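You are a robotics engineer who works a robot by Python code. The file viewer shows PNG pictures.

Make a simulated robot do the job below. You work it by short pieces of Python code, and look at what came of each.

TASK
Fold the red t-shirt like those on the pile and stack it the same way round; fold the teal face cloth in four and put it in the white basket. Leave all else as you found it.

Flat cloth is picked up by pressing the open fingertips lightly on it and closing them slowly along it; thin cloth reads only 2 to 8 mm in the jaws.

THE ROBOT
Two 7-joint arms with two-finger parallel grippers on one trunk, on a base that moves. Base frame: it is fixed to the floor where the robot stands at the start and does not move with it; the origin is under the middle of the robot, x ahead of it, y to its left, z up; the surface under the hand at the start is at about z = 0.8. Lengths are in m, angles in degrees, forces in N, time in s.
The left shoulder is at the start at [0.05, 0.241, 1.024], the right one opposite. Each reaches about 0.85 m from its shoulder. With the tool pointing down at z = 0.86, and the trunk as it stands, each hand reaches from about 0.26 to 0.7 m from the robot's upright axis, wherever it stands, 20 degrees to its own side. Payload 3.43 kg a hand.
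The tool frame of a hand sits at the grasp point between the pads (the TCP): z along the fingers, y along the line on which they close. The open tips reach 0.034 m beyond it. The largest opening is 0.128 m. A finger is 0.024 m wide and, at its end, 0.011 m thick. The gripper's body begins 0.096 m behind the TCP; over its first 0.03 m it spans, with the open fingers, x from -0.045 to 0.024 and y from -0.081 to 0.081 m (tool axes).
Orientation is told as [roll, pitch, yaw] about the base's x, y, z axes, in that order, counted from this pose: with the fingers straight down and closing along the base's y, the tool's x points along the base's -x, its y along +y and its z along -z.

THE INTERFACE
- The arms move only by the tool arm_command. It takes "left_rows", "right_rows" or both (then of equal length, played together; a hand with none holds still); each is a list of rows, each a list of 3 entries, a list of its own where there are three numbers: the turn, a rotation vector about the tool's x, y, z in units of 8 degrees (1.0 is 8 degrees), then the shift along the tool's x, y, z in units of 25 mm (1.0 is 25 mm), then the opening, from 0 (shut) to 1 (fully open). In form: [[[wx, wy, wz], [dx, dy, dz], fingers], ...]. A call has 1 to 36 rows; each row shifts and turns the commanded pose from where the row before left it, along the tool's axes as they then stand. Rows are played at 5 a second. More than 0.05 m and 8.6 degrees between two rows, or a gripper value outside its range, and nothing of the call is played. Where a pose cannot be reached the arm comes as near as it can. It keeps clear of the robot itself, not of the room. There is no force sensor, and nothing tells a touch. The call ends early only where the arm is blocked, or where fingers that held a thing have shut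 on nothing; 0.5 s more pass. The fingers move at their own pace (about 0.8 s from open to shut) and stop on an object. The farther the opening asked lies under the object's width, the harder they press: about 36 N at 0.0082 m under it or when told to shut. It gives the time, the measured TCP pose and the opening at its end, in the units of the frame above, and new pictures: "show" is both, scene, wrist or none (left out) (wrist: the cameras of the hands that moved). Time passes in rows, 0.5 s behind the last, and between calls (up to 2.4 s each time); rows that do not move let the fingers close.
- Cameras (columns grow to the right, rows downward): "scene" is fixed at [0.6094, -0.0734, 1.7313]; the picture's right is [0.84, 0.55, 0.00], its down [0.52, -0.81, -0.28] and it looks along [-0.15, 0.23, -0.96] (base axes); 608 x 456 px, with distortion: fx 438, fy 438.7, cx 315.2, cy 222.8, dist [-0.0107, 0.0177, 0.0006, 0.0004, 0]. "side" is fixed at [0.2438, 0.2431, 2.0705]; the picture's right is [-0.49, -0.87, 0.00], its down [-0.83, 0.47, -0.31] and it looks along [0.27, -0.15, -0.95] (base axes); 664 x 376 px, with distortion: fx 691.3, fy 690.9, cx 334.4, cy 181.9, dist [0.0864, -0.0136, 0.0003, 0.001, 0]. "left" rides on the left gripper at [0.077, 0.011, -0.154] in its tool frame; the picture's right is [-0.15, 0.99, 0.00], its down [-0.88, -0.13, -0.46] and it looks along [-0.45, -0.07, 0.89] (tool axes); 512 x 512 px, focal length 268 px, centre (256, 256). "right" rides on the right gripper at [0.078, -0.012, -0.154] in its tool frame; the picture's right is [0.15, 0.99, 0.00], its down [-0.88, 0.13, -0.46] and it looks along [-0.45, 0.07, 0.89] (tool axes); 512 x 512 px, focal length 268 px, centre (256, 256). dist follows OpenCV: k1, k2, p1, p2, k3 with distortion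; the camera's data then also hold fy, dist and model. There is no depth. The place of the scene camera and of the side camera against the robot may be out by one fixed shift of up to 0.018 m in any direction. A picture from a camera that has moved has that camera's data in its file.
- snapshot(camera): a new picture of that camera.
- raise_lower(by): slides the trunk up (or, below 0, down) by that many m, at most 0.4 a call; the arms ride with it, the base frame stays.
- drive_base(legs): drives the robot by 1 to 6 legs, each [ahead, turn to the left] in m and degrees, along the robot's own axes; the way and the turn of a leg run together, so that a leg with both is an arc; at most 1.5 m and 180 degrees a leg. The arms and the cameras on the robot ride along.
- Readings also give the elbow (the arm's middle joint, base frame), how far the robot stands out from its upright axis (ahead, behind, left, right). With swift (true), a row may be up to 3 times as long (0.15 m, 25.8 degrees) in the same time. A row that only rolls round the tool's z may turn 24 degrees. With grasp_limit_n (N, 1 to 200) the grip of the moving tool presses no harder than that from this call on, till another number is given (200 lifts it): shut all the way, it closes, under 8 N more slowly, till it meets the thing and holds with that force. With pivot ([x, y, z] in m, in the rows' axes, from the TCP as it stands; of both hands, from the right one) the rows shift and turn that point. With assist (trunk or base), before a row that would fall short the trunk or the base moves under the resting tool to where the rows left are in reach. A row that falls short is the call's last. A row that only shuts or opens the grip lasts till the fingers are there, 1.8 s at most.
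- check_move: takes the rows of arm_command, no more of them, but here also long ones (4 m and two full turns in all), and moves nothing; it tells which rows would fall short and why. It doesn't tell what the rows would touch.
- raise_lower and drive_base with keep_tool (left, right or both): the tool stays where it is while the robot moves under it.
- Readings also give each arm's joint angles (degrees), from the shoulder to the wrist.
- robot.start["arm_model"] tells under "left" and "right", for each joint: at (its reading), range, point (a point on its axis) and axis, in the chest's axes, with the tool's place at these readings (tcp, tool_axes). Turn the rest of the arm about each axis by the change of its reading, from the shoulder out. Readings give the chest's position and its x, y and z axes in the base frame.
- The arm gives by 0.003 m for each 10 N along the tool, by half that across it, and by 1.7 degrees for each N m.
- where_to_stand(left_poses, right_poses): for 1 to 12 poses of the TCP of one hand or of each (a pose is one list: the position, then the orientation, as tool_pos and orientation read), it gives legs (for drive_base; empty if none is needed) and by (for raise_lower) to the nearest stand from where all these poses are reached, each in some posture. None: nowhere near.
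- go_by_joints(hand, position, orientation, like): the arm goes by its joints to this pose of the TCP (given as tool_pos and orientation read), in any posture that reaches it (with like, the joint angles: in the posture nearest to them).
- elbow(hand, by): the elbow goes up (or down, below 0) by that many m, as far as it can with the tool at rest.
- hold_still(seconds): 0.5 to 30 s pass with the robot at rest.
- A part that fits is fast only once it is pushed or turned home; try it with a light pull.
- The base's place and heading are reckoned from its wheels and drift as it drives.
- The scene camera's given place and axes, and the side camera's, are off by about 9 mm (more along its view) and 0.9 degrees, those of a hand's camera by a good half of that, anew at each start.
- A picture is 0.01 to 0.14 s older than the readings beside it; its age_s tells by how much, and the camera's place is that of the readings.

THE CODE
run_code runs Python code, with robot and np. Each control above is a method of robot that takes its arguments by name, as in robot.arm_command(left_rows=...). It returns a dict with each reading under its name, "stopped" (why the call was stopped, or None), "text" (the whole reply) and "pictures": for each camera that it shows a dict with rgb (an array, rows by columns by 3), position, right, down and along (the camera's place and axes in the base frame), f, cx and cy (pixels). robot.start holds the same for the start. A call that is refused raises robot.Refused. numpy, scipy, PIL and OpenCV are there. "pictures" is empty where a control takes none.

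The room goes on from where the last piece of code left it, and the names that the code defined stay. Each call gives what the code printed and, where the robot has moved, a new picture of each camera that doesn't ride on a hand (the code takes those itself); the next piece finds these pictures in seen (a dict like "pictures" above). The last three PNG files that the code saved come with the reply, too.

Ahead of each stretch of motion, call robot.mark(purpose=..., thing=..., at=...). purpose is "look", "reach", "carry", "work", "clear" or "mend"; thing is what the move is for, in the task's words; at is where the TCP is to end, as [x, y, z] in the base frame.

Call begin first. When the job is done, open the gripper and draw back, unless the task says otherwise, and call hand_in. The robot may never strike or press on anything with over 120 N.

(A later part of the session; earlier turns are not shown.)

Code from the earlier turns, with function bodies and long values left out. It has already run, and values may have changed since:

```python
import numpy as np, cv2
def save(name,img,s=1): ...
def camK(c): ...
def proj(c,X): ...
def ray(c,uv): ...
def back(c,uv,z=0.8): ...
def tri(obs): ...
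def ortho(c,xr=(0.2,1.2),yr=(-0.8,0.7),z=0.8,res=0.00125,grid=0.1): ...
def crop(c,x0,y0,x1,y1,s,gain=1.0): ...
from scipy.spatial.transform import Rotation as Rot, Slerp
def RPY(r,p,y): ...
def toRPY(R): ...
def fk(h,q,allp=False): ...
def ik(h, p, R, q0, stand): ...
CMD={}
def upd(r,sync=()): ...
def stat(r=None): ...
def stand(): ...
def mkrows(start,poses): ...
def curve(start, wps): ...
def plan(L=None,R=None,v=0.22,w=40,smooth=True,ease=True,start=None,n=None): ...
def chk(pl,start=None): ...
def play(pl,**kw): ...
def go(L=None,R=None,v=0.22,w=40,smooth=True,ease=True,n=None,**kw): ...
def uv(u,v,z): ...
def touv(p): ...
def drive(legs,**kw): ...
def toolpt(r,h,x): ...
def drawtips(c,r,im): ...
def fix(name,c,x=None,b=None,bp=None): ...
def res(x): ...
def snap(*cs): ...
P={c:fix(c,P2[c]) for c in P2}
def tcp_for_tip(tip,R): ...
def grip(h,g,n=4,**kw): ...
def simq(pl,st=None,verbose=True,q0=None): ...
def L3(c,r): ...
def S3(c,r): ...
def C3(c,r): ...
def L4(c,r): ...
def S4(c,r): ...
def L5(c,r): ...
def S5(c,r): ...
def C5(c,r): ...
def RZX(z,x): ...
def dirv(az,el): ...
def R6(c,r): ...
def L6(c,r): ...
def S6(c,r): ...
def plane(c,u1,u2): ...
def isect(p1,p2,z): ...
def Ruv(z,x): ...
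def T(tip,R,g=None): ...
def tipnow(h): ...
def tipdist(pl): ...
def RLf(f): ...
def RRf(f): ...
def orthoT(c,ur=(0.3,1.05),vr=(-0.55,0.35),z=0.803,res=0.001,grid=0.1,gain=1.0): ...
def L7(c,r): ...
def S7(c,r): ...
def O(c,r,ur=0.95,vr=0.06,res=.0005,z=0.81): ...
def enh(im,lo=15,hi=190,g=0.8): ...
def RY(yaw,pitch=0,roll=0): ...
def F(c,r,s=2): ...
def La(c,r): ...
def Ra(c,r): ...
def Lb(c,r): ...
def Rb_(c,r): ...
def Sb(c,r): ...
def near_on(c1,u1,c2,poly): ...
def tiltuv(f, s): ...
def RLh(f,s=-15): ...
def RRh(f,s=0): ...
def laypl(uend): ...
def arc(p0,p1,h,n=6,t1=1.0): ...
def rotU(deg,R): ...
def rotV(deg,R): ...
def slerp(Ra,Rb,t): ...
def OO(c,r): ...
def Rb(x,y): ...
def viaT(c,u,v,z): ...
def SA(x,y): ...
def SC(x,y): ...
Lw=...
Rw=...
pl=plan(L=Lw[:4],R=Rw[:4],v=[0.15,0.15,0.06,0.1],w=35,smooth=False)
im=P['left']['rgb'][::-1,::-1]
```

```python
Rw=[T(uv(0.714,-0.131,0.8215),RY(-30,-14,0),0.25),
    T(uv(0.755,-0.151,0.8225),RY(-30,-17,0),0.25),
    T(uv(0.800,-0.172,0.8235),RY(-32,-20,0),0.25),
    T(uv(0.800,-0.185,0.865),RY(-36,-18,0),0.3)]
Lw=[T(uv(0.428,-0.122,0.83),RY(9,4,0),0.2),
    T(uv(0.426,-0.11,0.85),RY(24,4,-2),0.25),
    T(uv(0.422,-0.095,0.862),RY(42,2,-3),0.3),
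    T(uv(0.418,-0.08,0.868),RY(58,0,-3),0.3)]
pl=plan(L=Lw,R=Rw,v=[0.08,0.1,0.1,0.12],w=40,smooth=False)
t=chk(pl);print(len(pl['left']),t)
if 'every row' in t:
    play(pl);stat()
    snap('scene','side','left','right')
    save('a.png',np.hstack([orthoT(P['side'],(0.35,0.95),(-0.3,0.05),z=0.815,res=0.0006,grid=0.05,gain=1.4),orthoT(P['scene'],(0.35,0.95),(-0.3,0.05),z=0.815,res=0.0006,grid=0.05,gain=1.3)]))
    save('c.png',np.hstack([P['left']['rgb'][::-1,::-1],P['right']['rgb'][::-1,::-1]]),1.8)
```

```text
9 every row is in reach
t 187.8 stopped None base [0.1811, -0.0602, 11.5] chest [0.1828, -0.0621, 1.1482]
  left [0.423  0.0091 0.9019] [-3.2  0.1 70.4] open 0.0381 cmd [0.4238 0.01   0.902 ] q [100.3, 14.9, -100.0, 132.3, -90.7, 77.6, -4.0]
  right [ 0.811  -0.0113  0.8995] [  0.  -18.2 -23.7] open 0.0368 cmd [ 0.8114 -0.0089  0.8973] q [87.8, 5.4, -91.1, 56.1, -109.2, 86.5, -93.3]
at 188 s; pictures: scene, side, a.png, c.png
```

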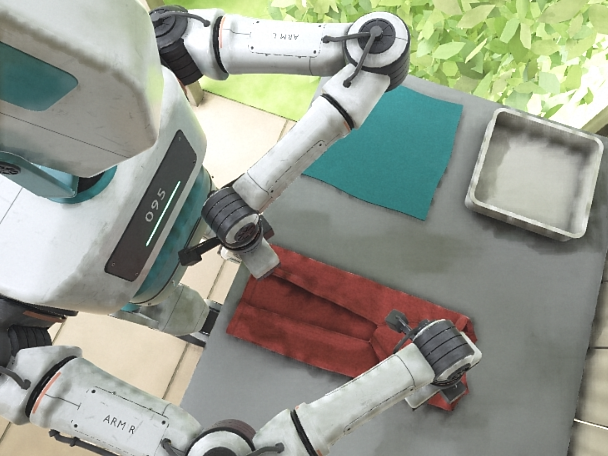

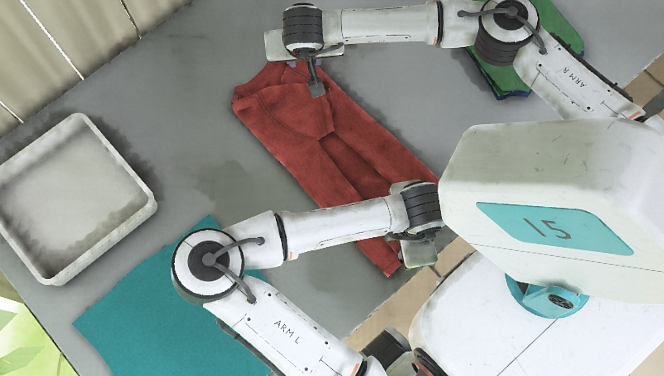

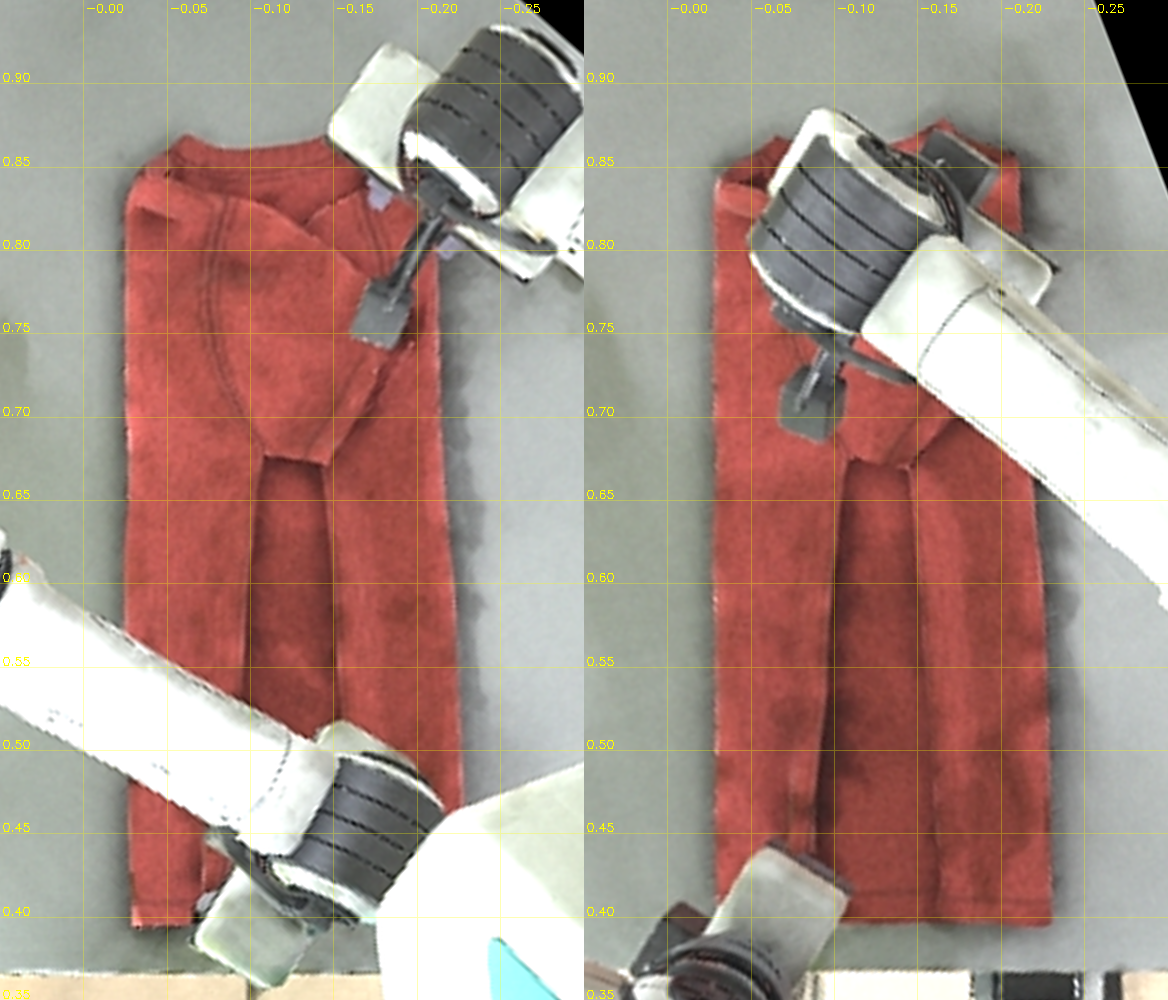

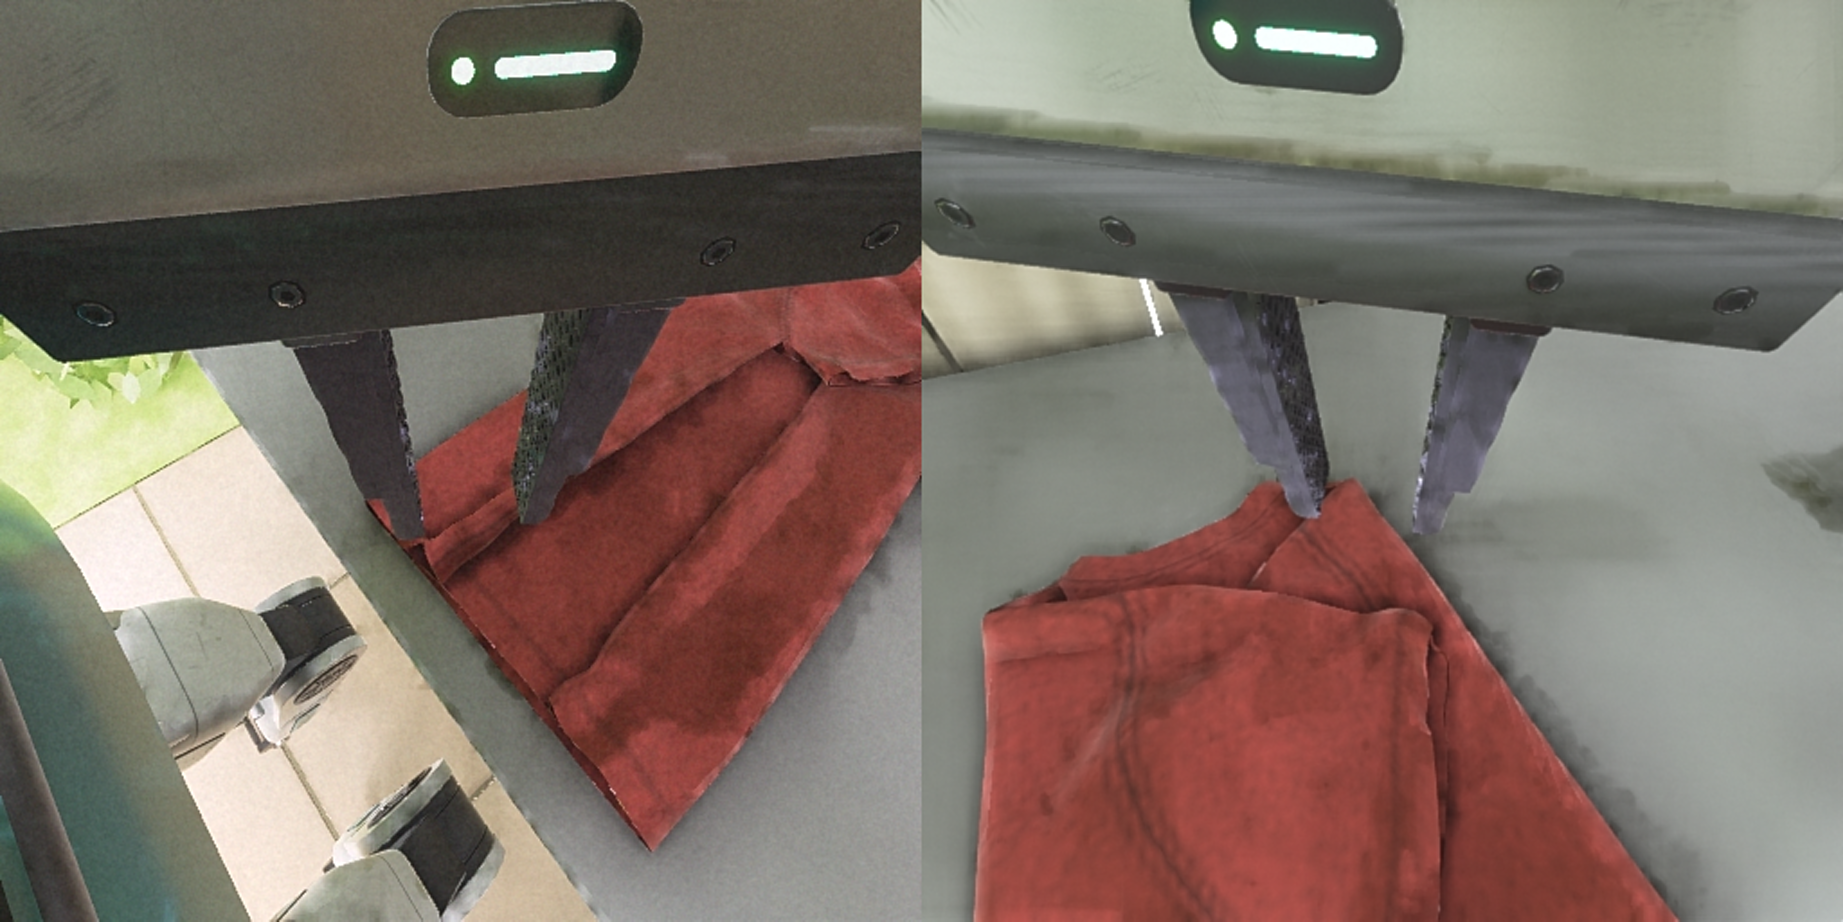

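```python
def RL2(f,s=13,yaw=0): 
    R=Ruv(tiltuv(f,-s),(0,-1,0));return Rot.from_euler('z',yaw,degrees=True).as_matrix()@R
def RR2(f,s=13,yaw=0): 
    R=Ruv(tiltuv(f,s),(0,1,0));return Rot.from_euler('z',yaw,degrees=True).as_matrix()@R
def camdist(pl):
    return np.round([np.linalg.norm(a[0]+a[1]@[0.077,0.011,-0.154]-b[0]-b[1]@[0.078,-0.012,-0.154]) for a,b in zip(pl['left'],pl['right'])],3)
vL,vR=-0.052,-0.208
Lw=[T(uv(0.412,-0.06,0.862),RL2(2,9,-12),0.3),T(uv(0.408,vL,0.85),RL2(3,14),0.3),T(uv(0.407,vL,0.832),RL2(3,14),0.3)]
Rw=[T(uv(0.62,-0.21,0.88),RR2(8,8,28),0.3),T(uv(0.44,vR,0.862),RR2(3,14,3),0.3),T(uv(0.407,vR,0.832),RR2(3,14),0.3)]
pl=plan(L=Lw,R=Rw,v=0.22)
print(len(pl['left']),chk(pl),camdist(pl));Q=simq(pl)
# whole chain
LL=Lw+[T(uv(0.407,vL,0.8045),RL2(3,14),0.3),T(uv(0.416,vL,0.8045),RL2(3,14),0)]
RR_=Rw+[T(uv(0.407,vR,0.8045),RR2(3,14),0.3),T(uv(0.416,vR,0.8045),RR2(3,14),0)]
fs=[-6,-6,0,8,13,15,15,15]
for (p,t),f in zip(arc(uv(0.416,vL,0.8045),uv(0.828,vL+0.009,0.835),0.16,8),fs): LL.append(T(p,RL2(f,14),0))
for (p,t),f in zip(arc(uv(0.416,vR,0.8045),uv(0.828,vR+0.011,0.835),0.16,8),fs): RR_.append(T(p,RR2(f,14),0))
LL.append(T(uv(0.848,-0.05,0.806),RL2(15,16),0.4));RR_.append(T(uv(0.848,-0.19,0.806),RR2(15,16),0.4))
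pl2=plan(L=LL,R=RR_,v=0.22);print(len(pl2['left']),chk(pl2),camdist(pl2));Q=simq(pl2)
```

```text
11 left hand would fall short: row 9 (row 9: joint 4 at its end (1 is at the shoulder); short by 0.003 m and 2.0 degrees; the last pose is in reach with the trunk moved by 0.05 m; with assist the robot looks for a place from which the rows are in reach)
right hand would fall short: row 10, 11 (row 10: joint 4 at its end (1 is at the shoulder); short by 0.02 m and 2.0 degrees; the last pose is in reach with the trunk moved by -0.2 m; with assist the robot looks for a place from which the rows are in reach) [0.313 0.282 0.252 0.224 0.199 0.172 0.144 0.121 0.106 0.098 0.097]
left end q [ 121.   17. -131.  142. -105.   38.   34.] worst mm 5.7
right end q [  54.   47.  -69.  142. -107.   92.   -3.] worst mm 16.0
27 left hand would fall short: row 10 (row 10: joint 4 at its end (1 is at the shoulder); short by 0.007 m and 2.0 degrees; another posture of the arm reaches the last pose; with assist the robot looks for a place from which the rows are in reach)
right hand would fall short: row 10, 11 (row 10: joint 4 at its end (1 is at the shoulder); short by 0.008 m and 1.0 degrees; another posture of the arm reaches the last pose; with assist the robot looks for a place from which the rows are in reach) [0.313 0.283 0.255 0.228 0.203 0.178 0.151 0.126 0.109 0.101 0.097 0.097
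 0.097 0.096 0.096 0.096 0.096 0.096 0.096 0.095 0.095 0.095 0.095 0.095
 0.096 0.096 0.095]
left end q [  88.    8. -110.   42.  -69.   54.  -62.] worst mm 6.0
right end q [  72.   12.  -65.   44. -110.   71.  -66.] worst mm 15.5
at 188 s; pictures: scene, side
```

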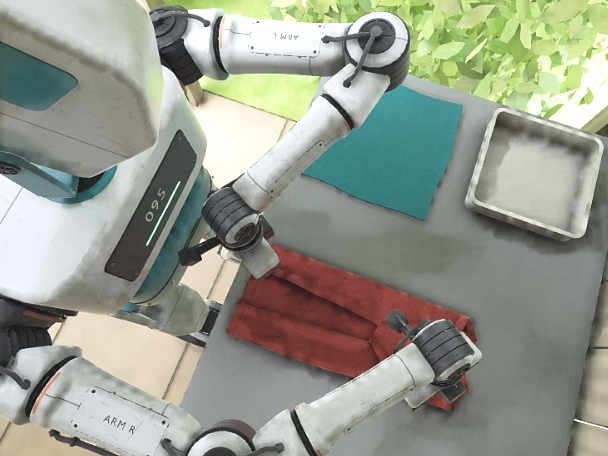

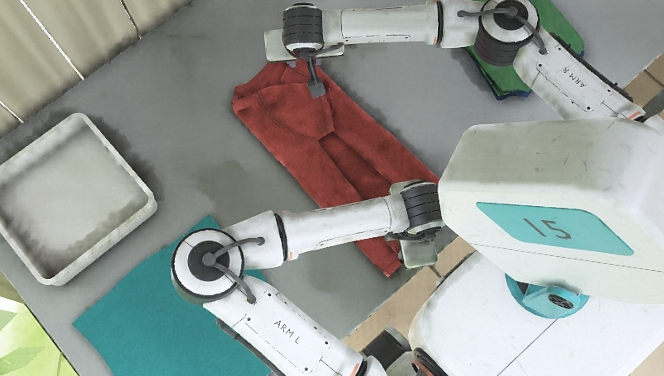

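```python
def chain(f0,sL,sR,verbose=False):
    Lw=[T(uv(0.414,-0.066,0.864),RL2(0,5,-18),0.3),T(uv(0.41,vL,0.85),RL2(f0-2,sL,-3),0.3),T(uv(0.407,vL,0.828),RL2(f0-1,sL),0.3)]
    Rw=[T(uv(0.62,-0.21,0.875),RR2(8,sR,28),0.3),T(uv(0.45,vR,0.855),RR2(f0,sR,3),0.3),T(uv(0.407,vR,0.828),RR2(f0-1,sR),0.3)]
    LL=Lw+[T(uv(0.407,vL,0.8035),RL2(f0,sL),0.3),T(uv(0.416,vL,0.8035),RL2(f0,sL),0)]
    RR_=Rw+[T(uv(0.407,vR,0.8035),RR2(f0,sR),0.3),T(uv(0.416,vR,0.8035),RR2(f0,sR),0)]
    fs=[-6,-7,0,8,13,15,15,15]
    for (p,t),f in zip(arc(uv(0.416,vL,0.8045),uv(0.828,vL+0.009,0.835),0.16,8),fs): LL.append(T(p,RL2(f,sL),0))
    for (p,t),f in zip(arc(uv(0.416,vR,0.8045),uv(0.828,vR+0.011,0.835),0.16,8),fs): RR_.append(T(p,RR2(f,sR),0))
    LL.append(T(uv(0.848,-0.05,0.806),RL2(15,sL+2),0.4));RR_.append(T(uv(0.848,-0.19,0.806),RR2(15,sR+2),0.4))
    pl2=plan(L=LL,R=RR_,v=0.22,n=36)
    Q=simq(pl2,verbose=False)
    print(f0,sL,sR,'maxq4',np.round(Q['left'][:,3].max(),1),np.round(Q['right'][:,3].max(),1),'cam',camdist(pl2).min(),chk(pl2)[:330])
    return Lw,Rw
for a in [(3,11,5),(2,10,6),(1,10,7),(2,12,4),(0,9,8)]: chain(*a)
```

```text
3 11 5 maxq4 141.8 142.0 cam 0.053 right hand would fall short: row 14 (row 14: joint 4 at its end (1 is at the shoulder); short by 0.012 m and 1.0 degrees; another posture of the arm reaches the last pose; with assist the robot looks for a place from which the rows are in reach)
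2 10 6 maxq4 140.5 142.0 cam 0.053 right hand would fall short: row 14 (row 14: joint 4 at its end (1 is at the shoulder); short by 0.008 m and 0.0 degrees; another posture of the arm reaches the last pose; with assist the robot looks for a place from which the rows are in reach)
1 10 7 maxq4 139.8 142.0 cam 0.056 every row is in reach
2 12 4 maxq4 141.6 142.0 cam 0.053 every row is in reach
0 9 8 maxq4 138.5 142.0 cam 0.056 every row is in reach
at 188 s; pictures: scene, side
```

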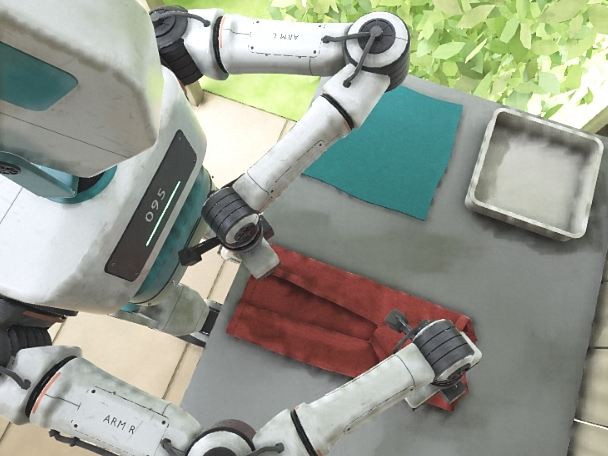

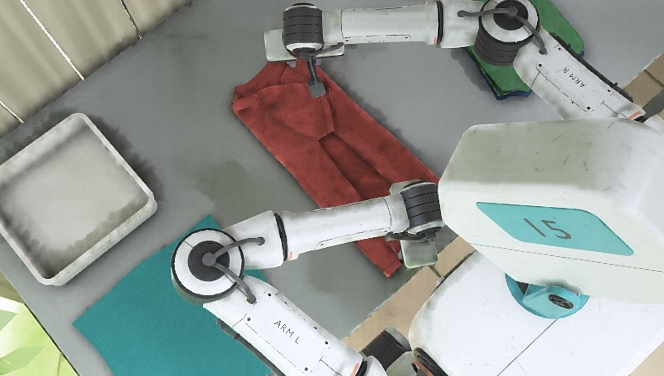

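```python
robot.mark(purpose='reach',thing='red t-shirt (hem corners)',at=list(tcp_for_tip(uv(0.407,vR,0.804),RR2(3,6))))
r=robot.raise_lower(by=0.05);upd(r,('left','right'));stat(r)
for h in CMD: CMD[h][2]=0.3
sL,sR=11,6
Lw=[T(uv(0.414,-0.066,0.89),RL2(0,6,-18),0.3),T(uv(0.41,vL,0.855),RL2(1,sL,-3),0.3),T(uv(0.407,vL,0.826),RL2(2,sL),0.3)]
Rw=[T(uv(0.62,-0.21,0.895),RR2(8,sR,28),0.3),T(uv(0.45,vR,0.855),RR2(2,sR,3),0.3),T(uv(0.407,vR,0.826),RR2(1.5,sR),0.3)]
pl=plan(L=Lw,R=Rw,v=0.22)
t=chk(pl);print(len(pl['left']),t,camdist(pl));Q=simq(pl);print(np.round(Q['left'][:,3]),np.round(Q['right'][:,3]))
if 'every row' in t:
    play(pl);stat()
    snap('scene','side','left','right')
    save('a.png',np.hstack([orthoT(P['left'],(0.35,0.5),(-0.27,0.01),z=0.806,res=0.0003,grid=0.05,gain=1.3),orthoT(P['right'],(0.35,0.5),(-0.27,0.01),z=0.806,res=0.0003,grid=0.05,gain=1.1)]))
    save('c.png',np.hstack([P['left']['rgb'][::-1,::-1],P['right']['rgb'][::-1,::-1]]),1.8)
```

```text
t 189.0 stopped None base [0.1811, -0.0602, 11.5] chest [0.1829, -0.0621, 1.1977]
  left [0.4235 0.0092 0.9521] [-3.2  0.1 70.3] open 0.0381 cmd [0.4235 0.0092 0.9521] q [100.9, 14.9, -100.2, 132.2, -90.3, 77.1, -4.2]
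  right [ 0.8112 -0.0107  0.9485] [  0.1 -18.2 -23.7] open 0.0368 cmd [ 0.8112 -0.0107  0.9485] q [87.4, 5.3, -90.4, 56.0, -110.0, 86.7, -93.5]
11 every row is in reach [0.311 0.278 0.246 0.215 0.186 0.154 0.123 0.095 0.074 0.061 0.059]
left end q [  85.   29. -112.  138. -119.   68.   25.] worst mm 0.0
right end q [  62.   43.  -91.  142. -121.   88.    8.] worst mm 0.0
[132. 132. 133. 133. 133. 135. 136. 138. 139. 139. 138.] [ 63.  75.  86.  96. 105. 113. 122. 129. 135. 140. 142.]
t 191.6 stopped None base [0.1811, -0.0602, 11.5] chest [0.1829, -0.0619, 1.1982]
  left [0.4064 0.041  0.8597] [ -2.2  11.  101.7] open 0.0381 cmd [0.4064 0.0406 0.8594] q [85.4, 29.0, -113.4, 138.9, -119.4, 67.7, 26.2]
  right [ 0.441  -0.12    0.8613] [  1.4   6.  -78.1] open 0.0368 cmd [ 0.4414 -0.1217  0.8598] q [61.6, 41.4, -90.4, 141.6, -120.6, 88.9, 8.5]
at 192 s; pictures: scene, side, a.png, c.png
```

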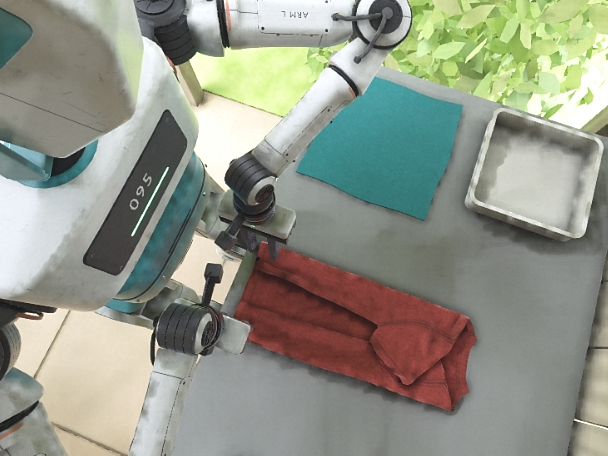

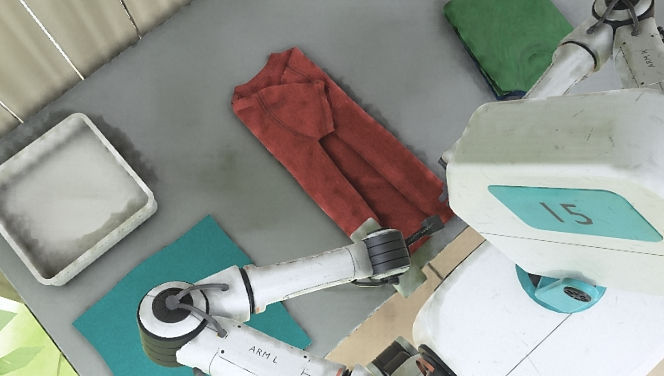

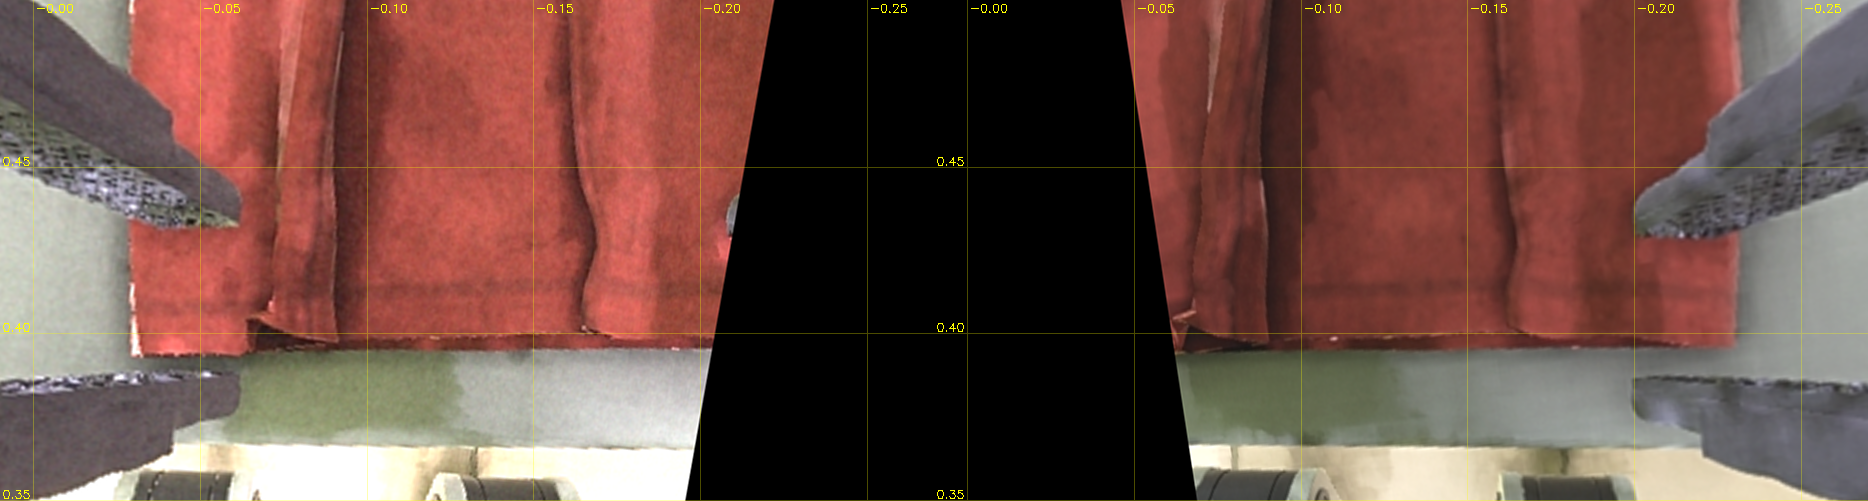

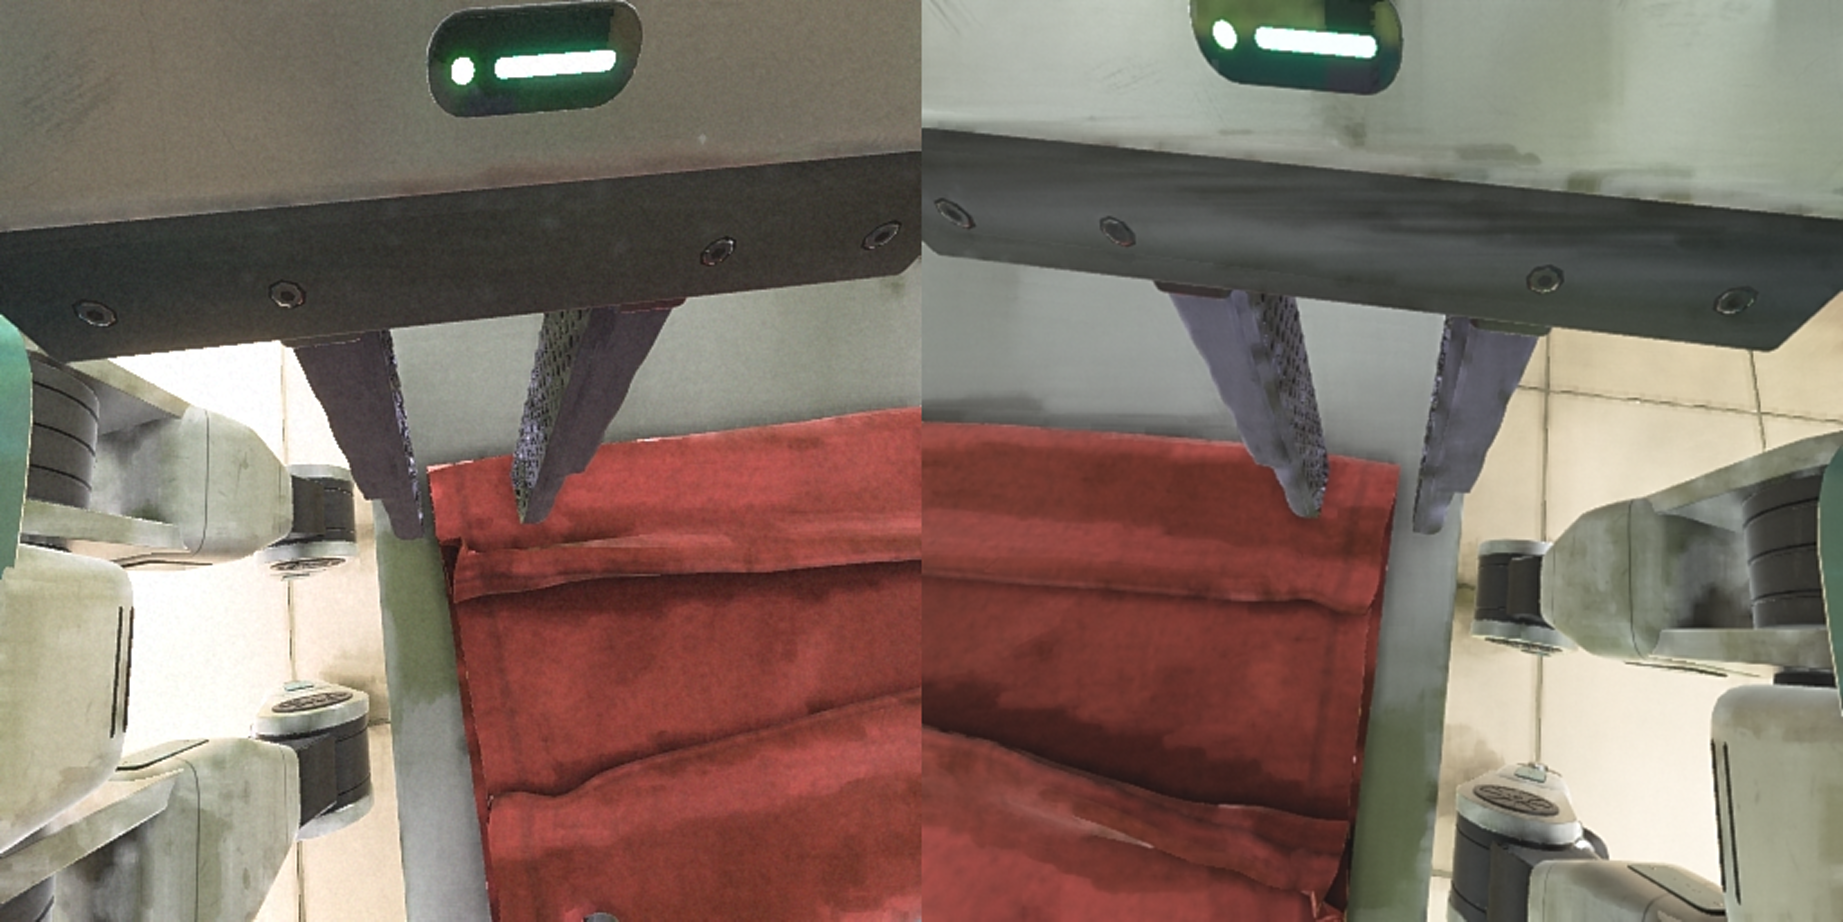

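```python
pl=plan(L=[T(uv(0.4065,vL-0.001,0.8035),RL2(2.5,sL),0.3)],R=[T(uv(0.408,vR+0.002,0.8022),RR2(2.5,sR),0.3)],v=0.06)
t=chk(pl);print(t)
if 'every row' in t:
    play(pl);stat()
    go(L=[T(uv(0.4145,vL-0.001,0.8035),RL2(2.5,sL),0)],R=[T(uv(0.416,vR+0.002,0.8022),RR2(2.5,sR),0)],n=6,ease=False)
    stat()
    snap('left','right')
    save('c.png',np.hstack([P['left']['rgb'][::-1,::-1],P['right']['rgb'][::-1,::-1]]),1.8)
    save('a.png',np.hstack([enh(P['left']['rgb'][::-1,::-1][200:380,190:340].copy()),enh(P['right']['rgb'][::-1,::-1][200:380,170:320].copy())]),6)
```

```text
every row is in reach
t 192.6 stopped None base [0.1811, -0.0602, 11.5] chest [0.1825, -0.062, 1.1984]
  left [0.4057 0.0395 0.8381] [ -2.3  11.  101.6] open 0.0384 cmd [0.4058 0.0394 0.8368] q [82.2, 28.4, -115.6, 136.9, -123.8, 66.9, 26.3]
  right [ 0.4409 -0.1188  0.8385] [  2.3   5.9 -77.9] open 0.0368 cmd [ 0.4414 -0.1197  0.836 ] q [58.9, 41.2, -93.3, 139.7, -126.3, 87.0, 7.8]
t 194.2 stopped None base [0.181, -0.0602, 11.5] chest [0.1821, -0.0623, 1.1983]
  left [0.4116 0.0407 0.8385] [ -2.4  11.1 101.4] open 0.007 cmd [0.4136 0.0411 0.8368] q [82.6, 28.8, -115.3, 136.1, -123.0, 66.2, 24.7]
  right [ 0.4472 -0.117   0.8389] [  2.2   6.2 -77.8] open 0.0035 cmd [ 0.4492 -0.118   0.836 ] q [59.4, 41.4, -92.6, 138.6, -125.1, 86.3, 6.4]
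at 194 s; pictures: scene, side, c.png, a.png
```

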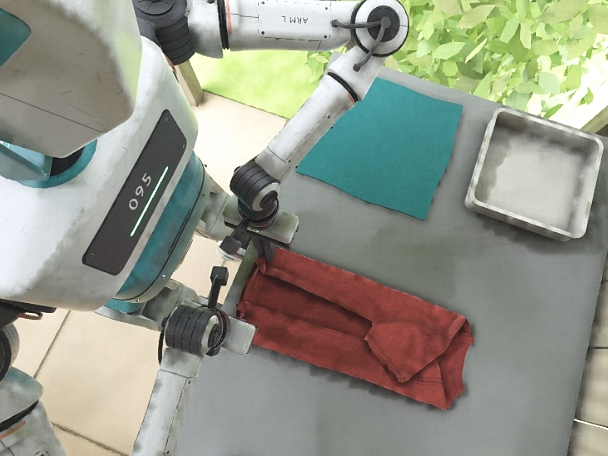

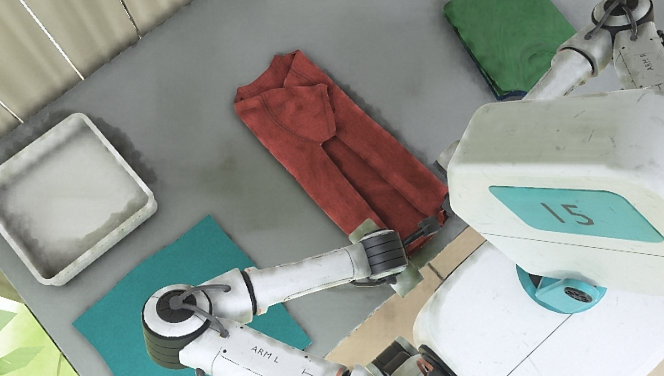

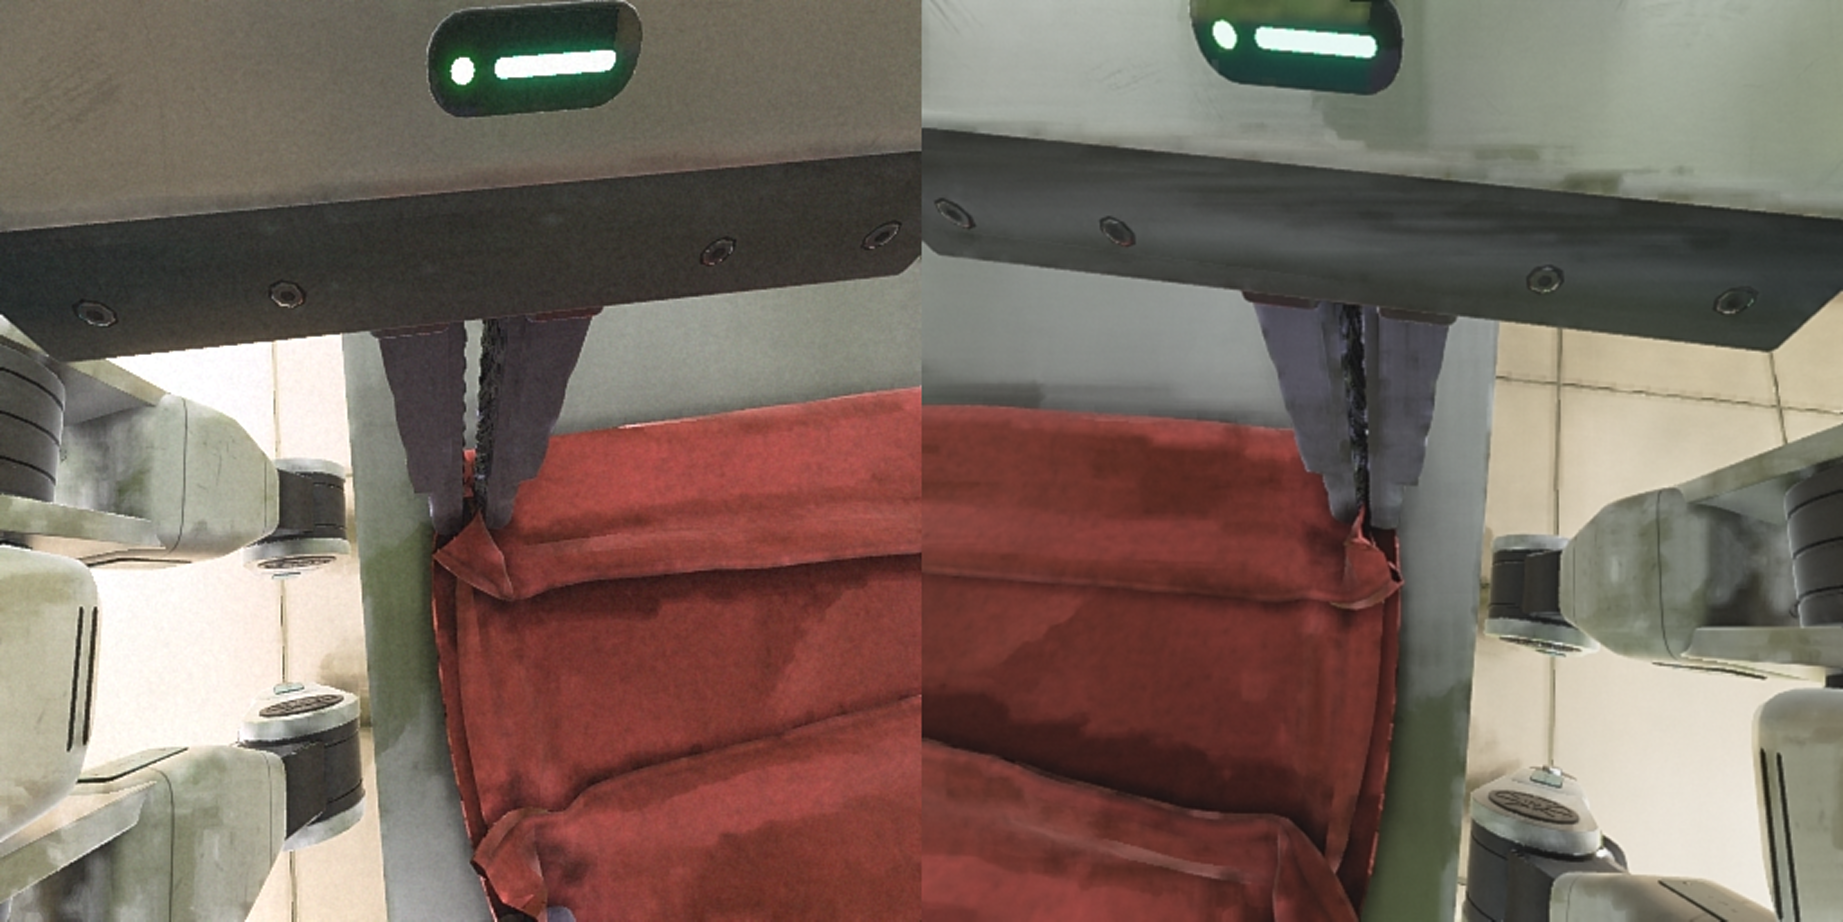

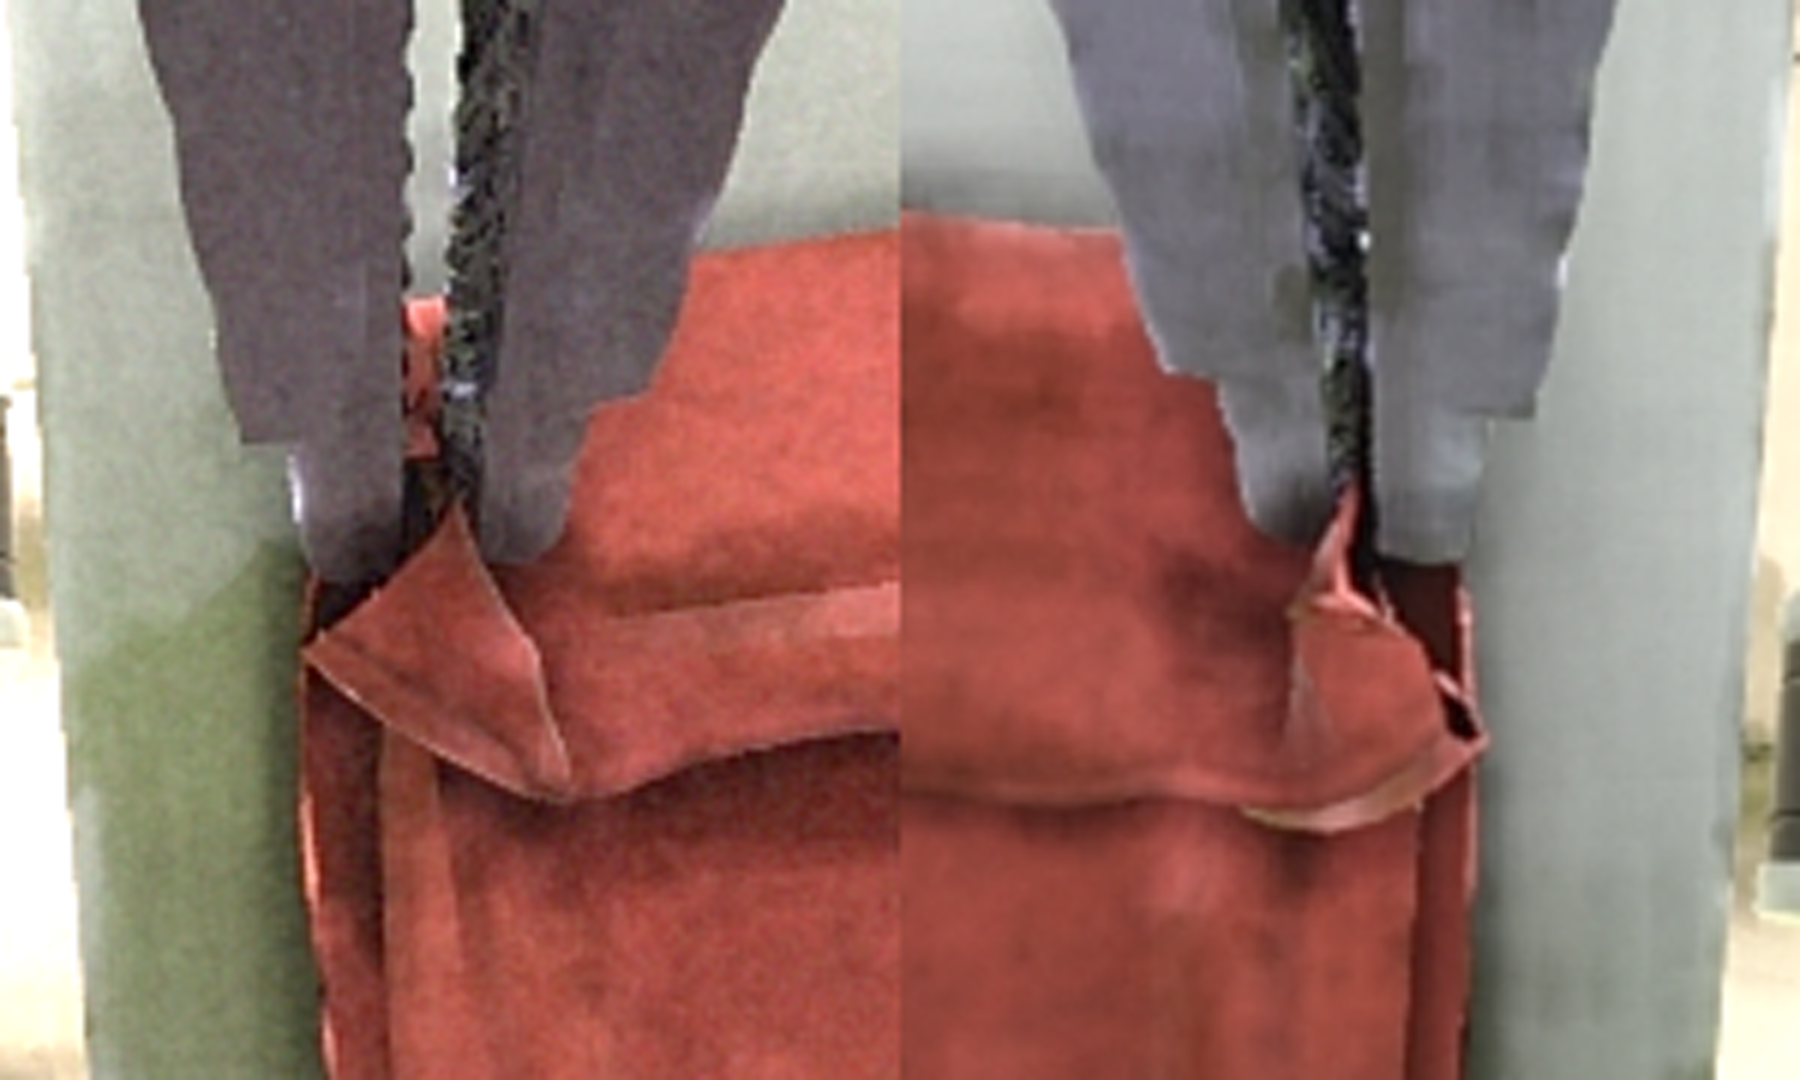

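```python
robot.mark(purpose='work',thing='red t-shirt (fold the hem up to the shoulders)',at=list(tcp_for_tip(uv(0.825,-0.2,0.835),RR2(15,sR))))
pL0=tipnow('left');pR0=tipnow('right')
fs=[-6,-7,0,8,13,15,15,15]
aL=arc(pL0,uv(0.825,-0.046,0.835),0.165,8);aR=arc(pR0,uv(0.825,-0.199,0.835),0.165,8)
LL=[T(p,RL2(f,sL),0) for (p,t),f in zip(aL,fs)];RR_=[T(p,RR2(f,sR+0.5),0) for (p,t),f in zip(aR,fs)]
pl=plan(L=LL[:3],R=RR_[:3],v=0.18)
t=chk(pl);print(len(pl['left']),t,camdist(pl));Q=simq(pl);print(np.round(Q['left'][:,3]),np.round(Q['right'][:,3]))
if 'every row' in t:
    play(pl);stat()
    snap('scene','side','left','right')
    save('c.png',np.hstack([P['left']['rgb'][::-1,::-1],P['right']['rgb'][::-1,::-1]]),1.8)
    save('a.png',np.hstack([orthoT(P['side'],(0.35,0.95),(-0.3,0.05),z=0.81,res=0.0006,grid=0.05,gain=1.4),orthoT(P['scene'],(0.35,0.95),(-0.3,0.05),z=0.81,res=0.0006,grid=0.05,gain=1.3)]))
```

```text
7 every row is in reach [0.056 0.057 0.057 0.057 0.057 0.057 0.057]
left end q [100.  34. -95. 116. -81.  76.  -7.] worst mm 0.0
right end q [ 81.  38. -73. 118. -90.  97. -11.] worst mm 0.0
[135. 133. 130. 126. 122. 118. 116.] [138. 136. 132. 128. 124. 120. 118.]
t 196.1 stopped None base [0.1811, -0.0602, 11.5] chest [0.1828, -0.0622, 1.1981]
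  left [0.5386 0.0702 0.9991] [-1.000e-01  1.080e+01  1.022e+02] open 0.0035 cmd [0.5385 0.0701 0.999 ] q [102.5, 33.9, -97.4, 116.9, -79.6, 74.3, -7.4]
  right [ 0.5739 -0.0885  0.9995] [ -0.3   6.4 -78.1] open 0.0032 cmd [ 0.5737 -0.0894  0.9985] q [80.5, 36.7, -72.3, 117.6, -89.7, 98.0, -10.7]
at 196 s; pictures: scene, side, c.png, a.png
```

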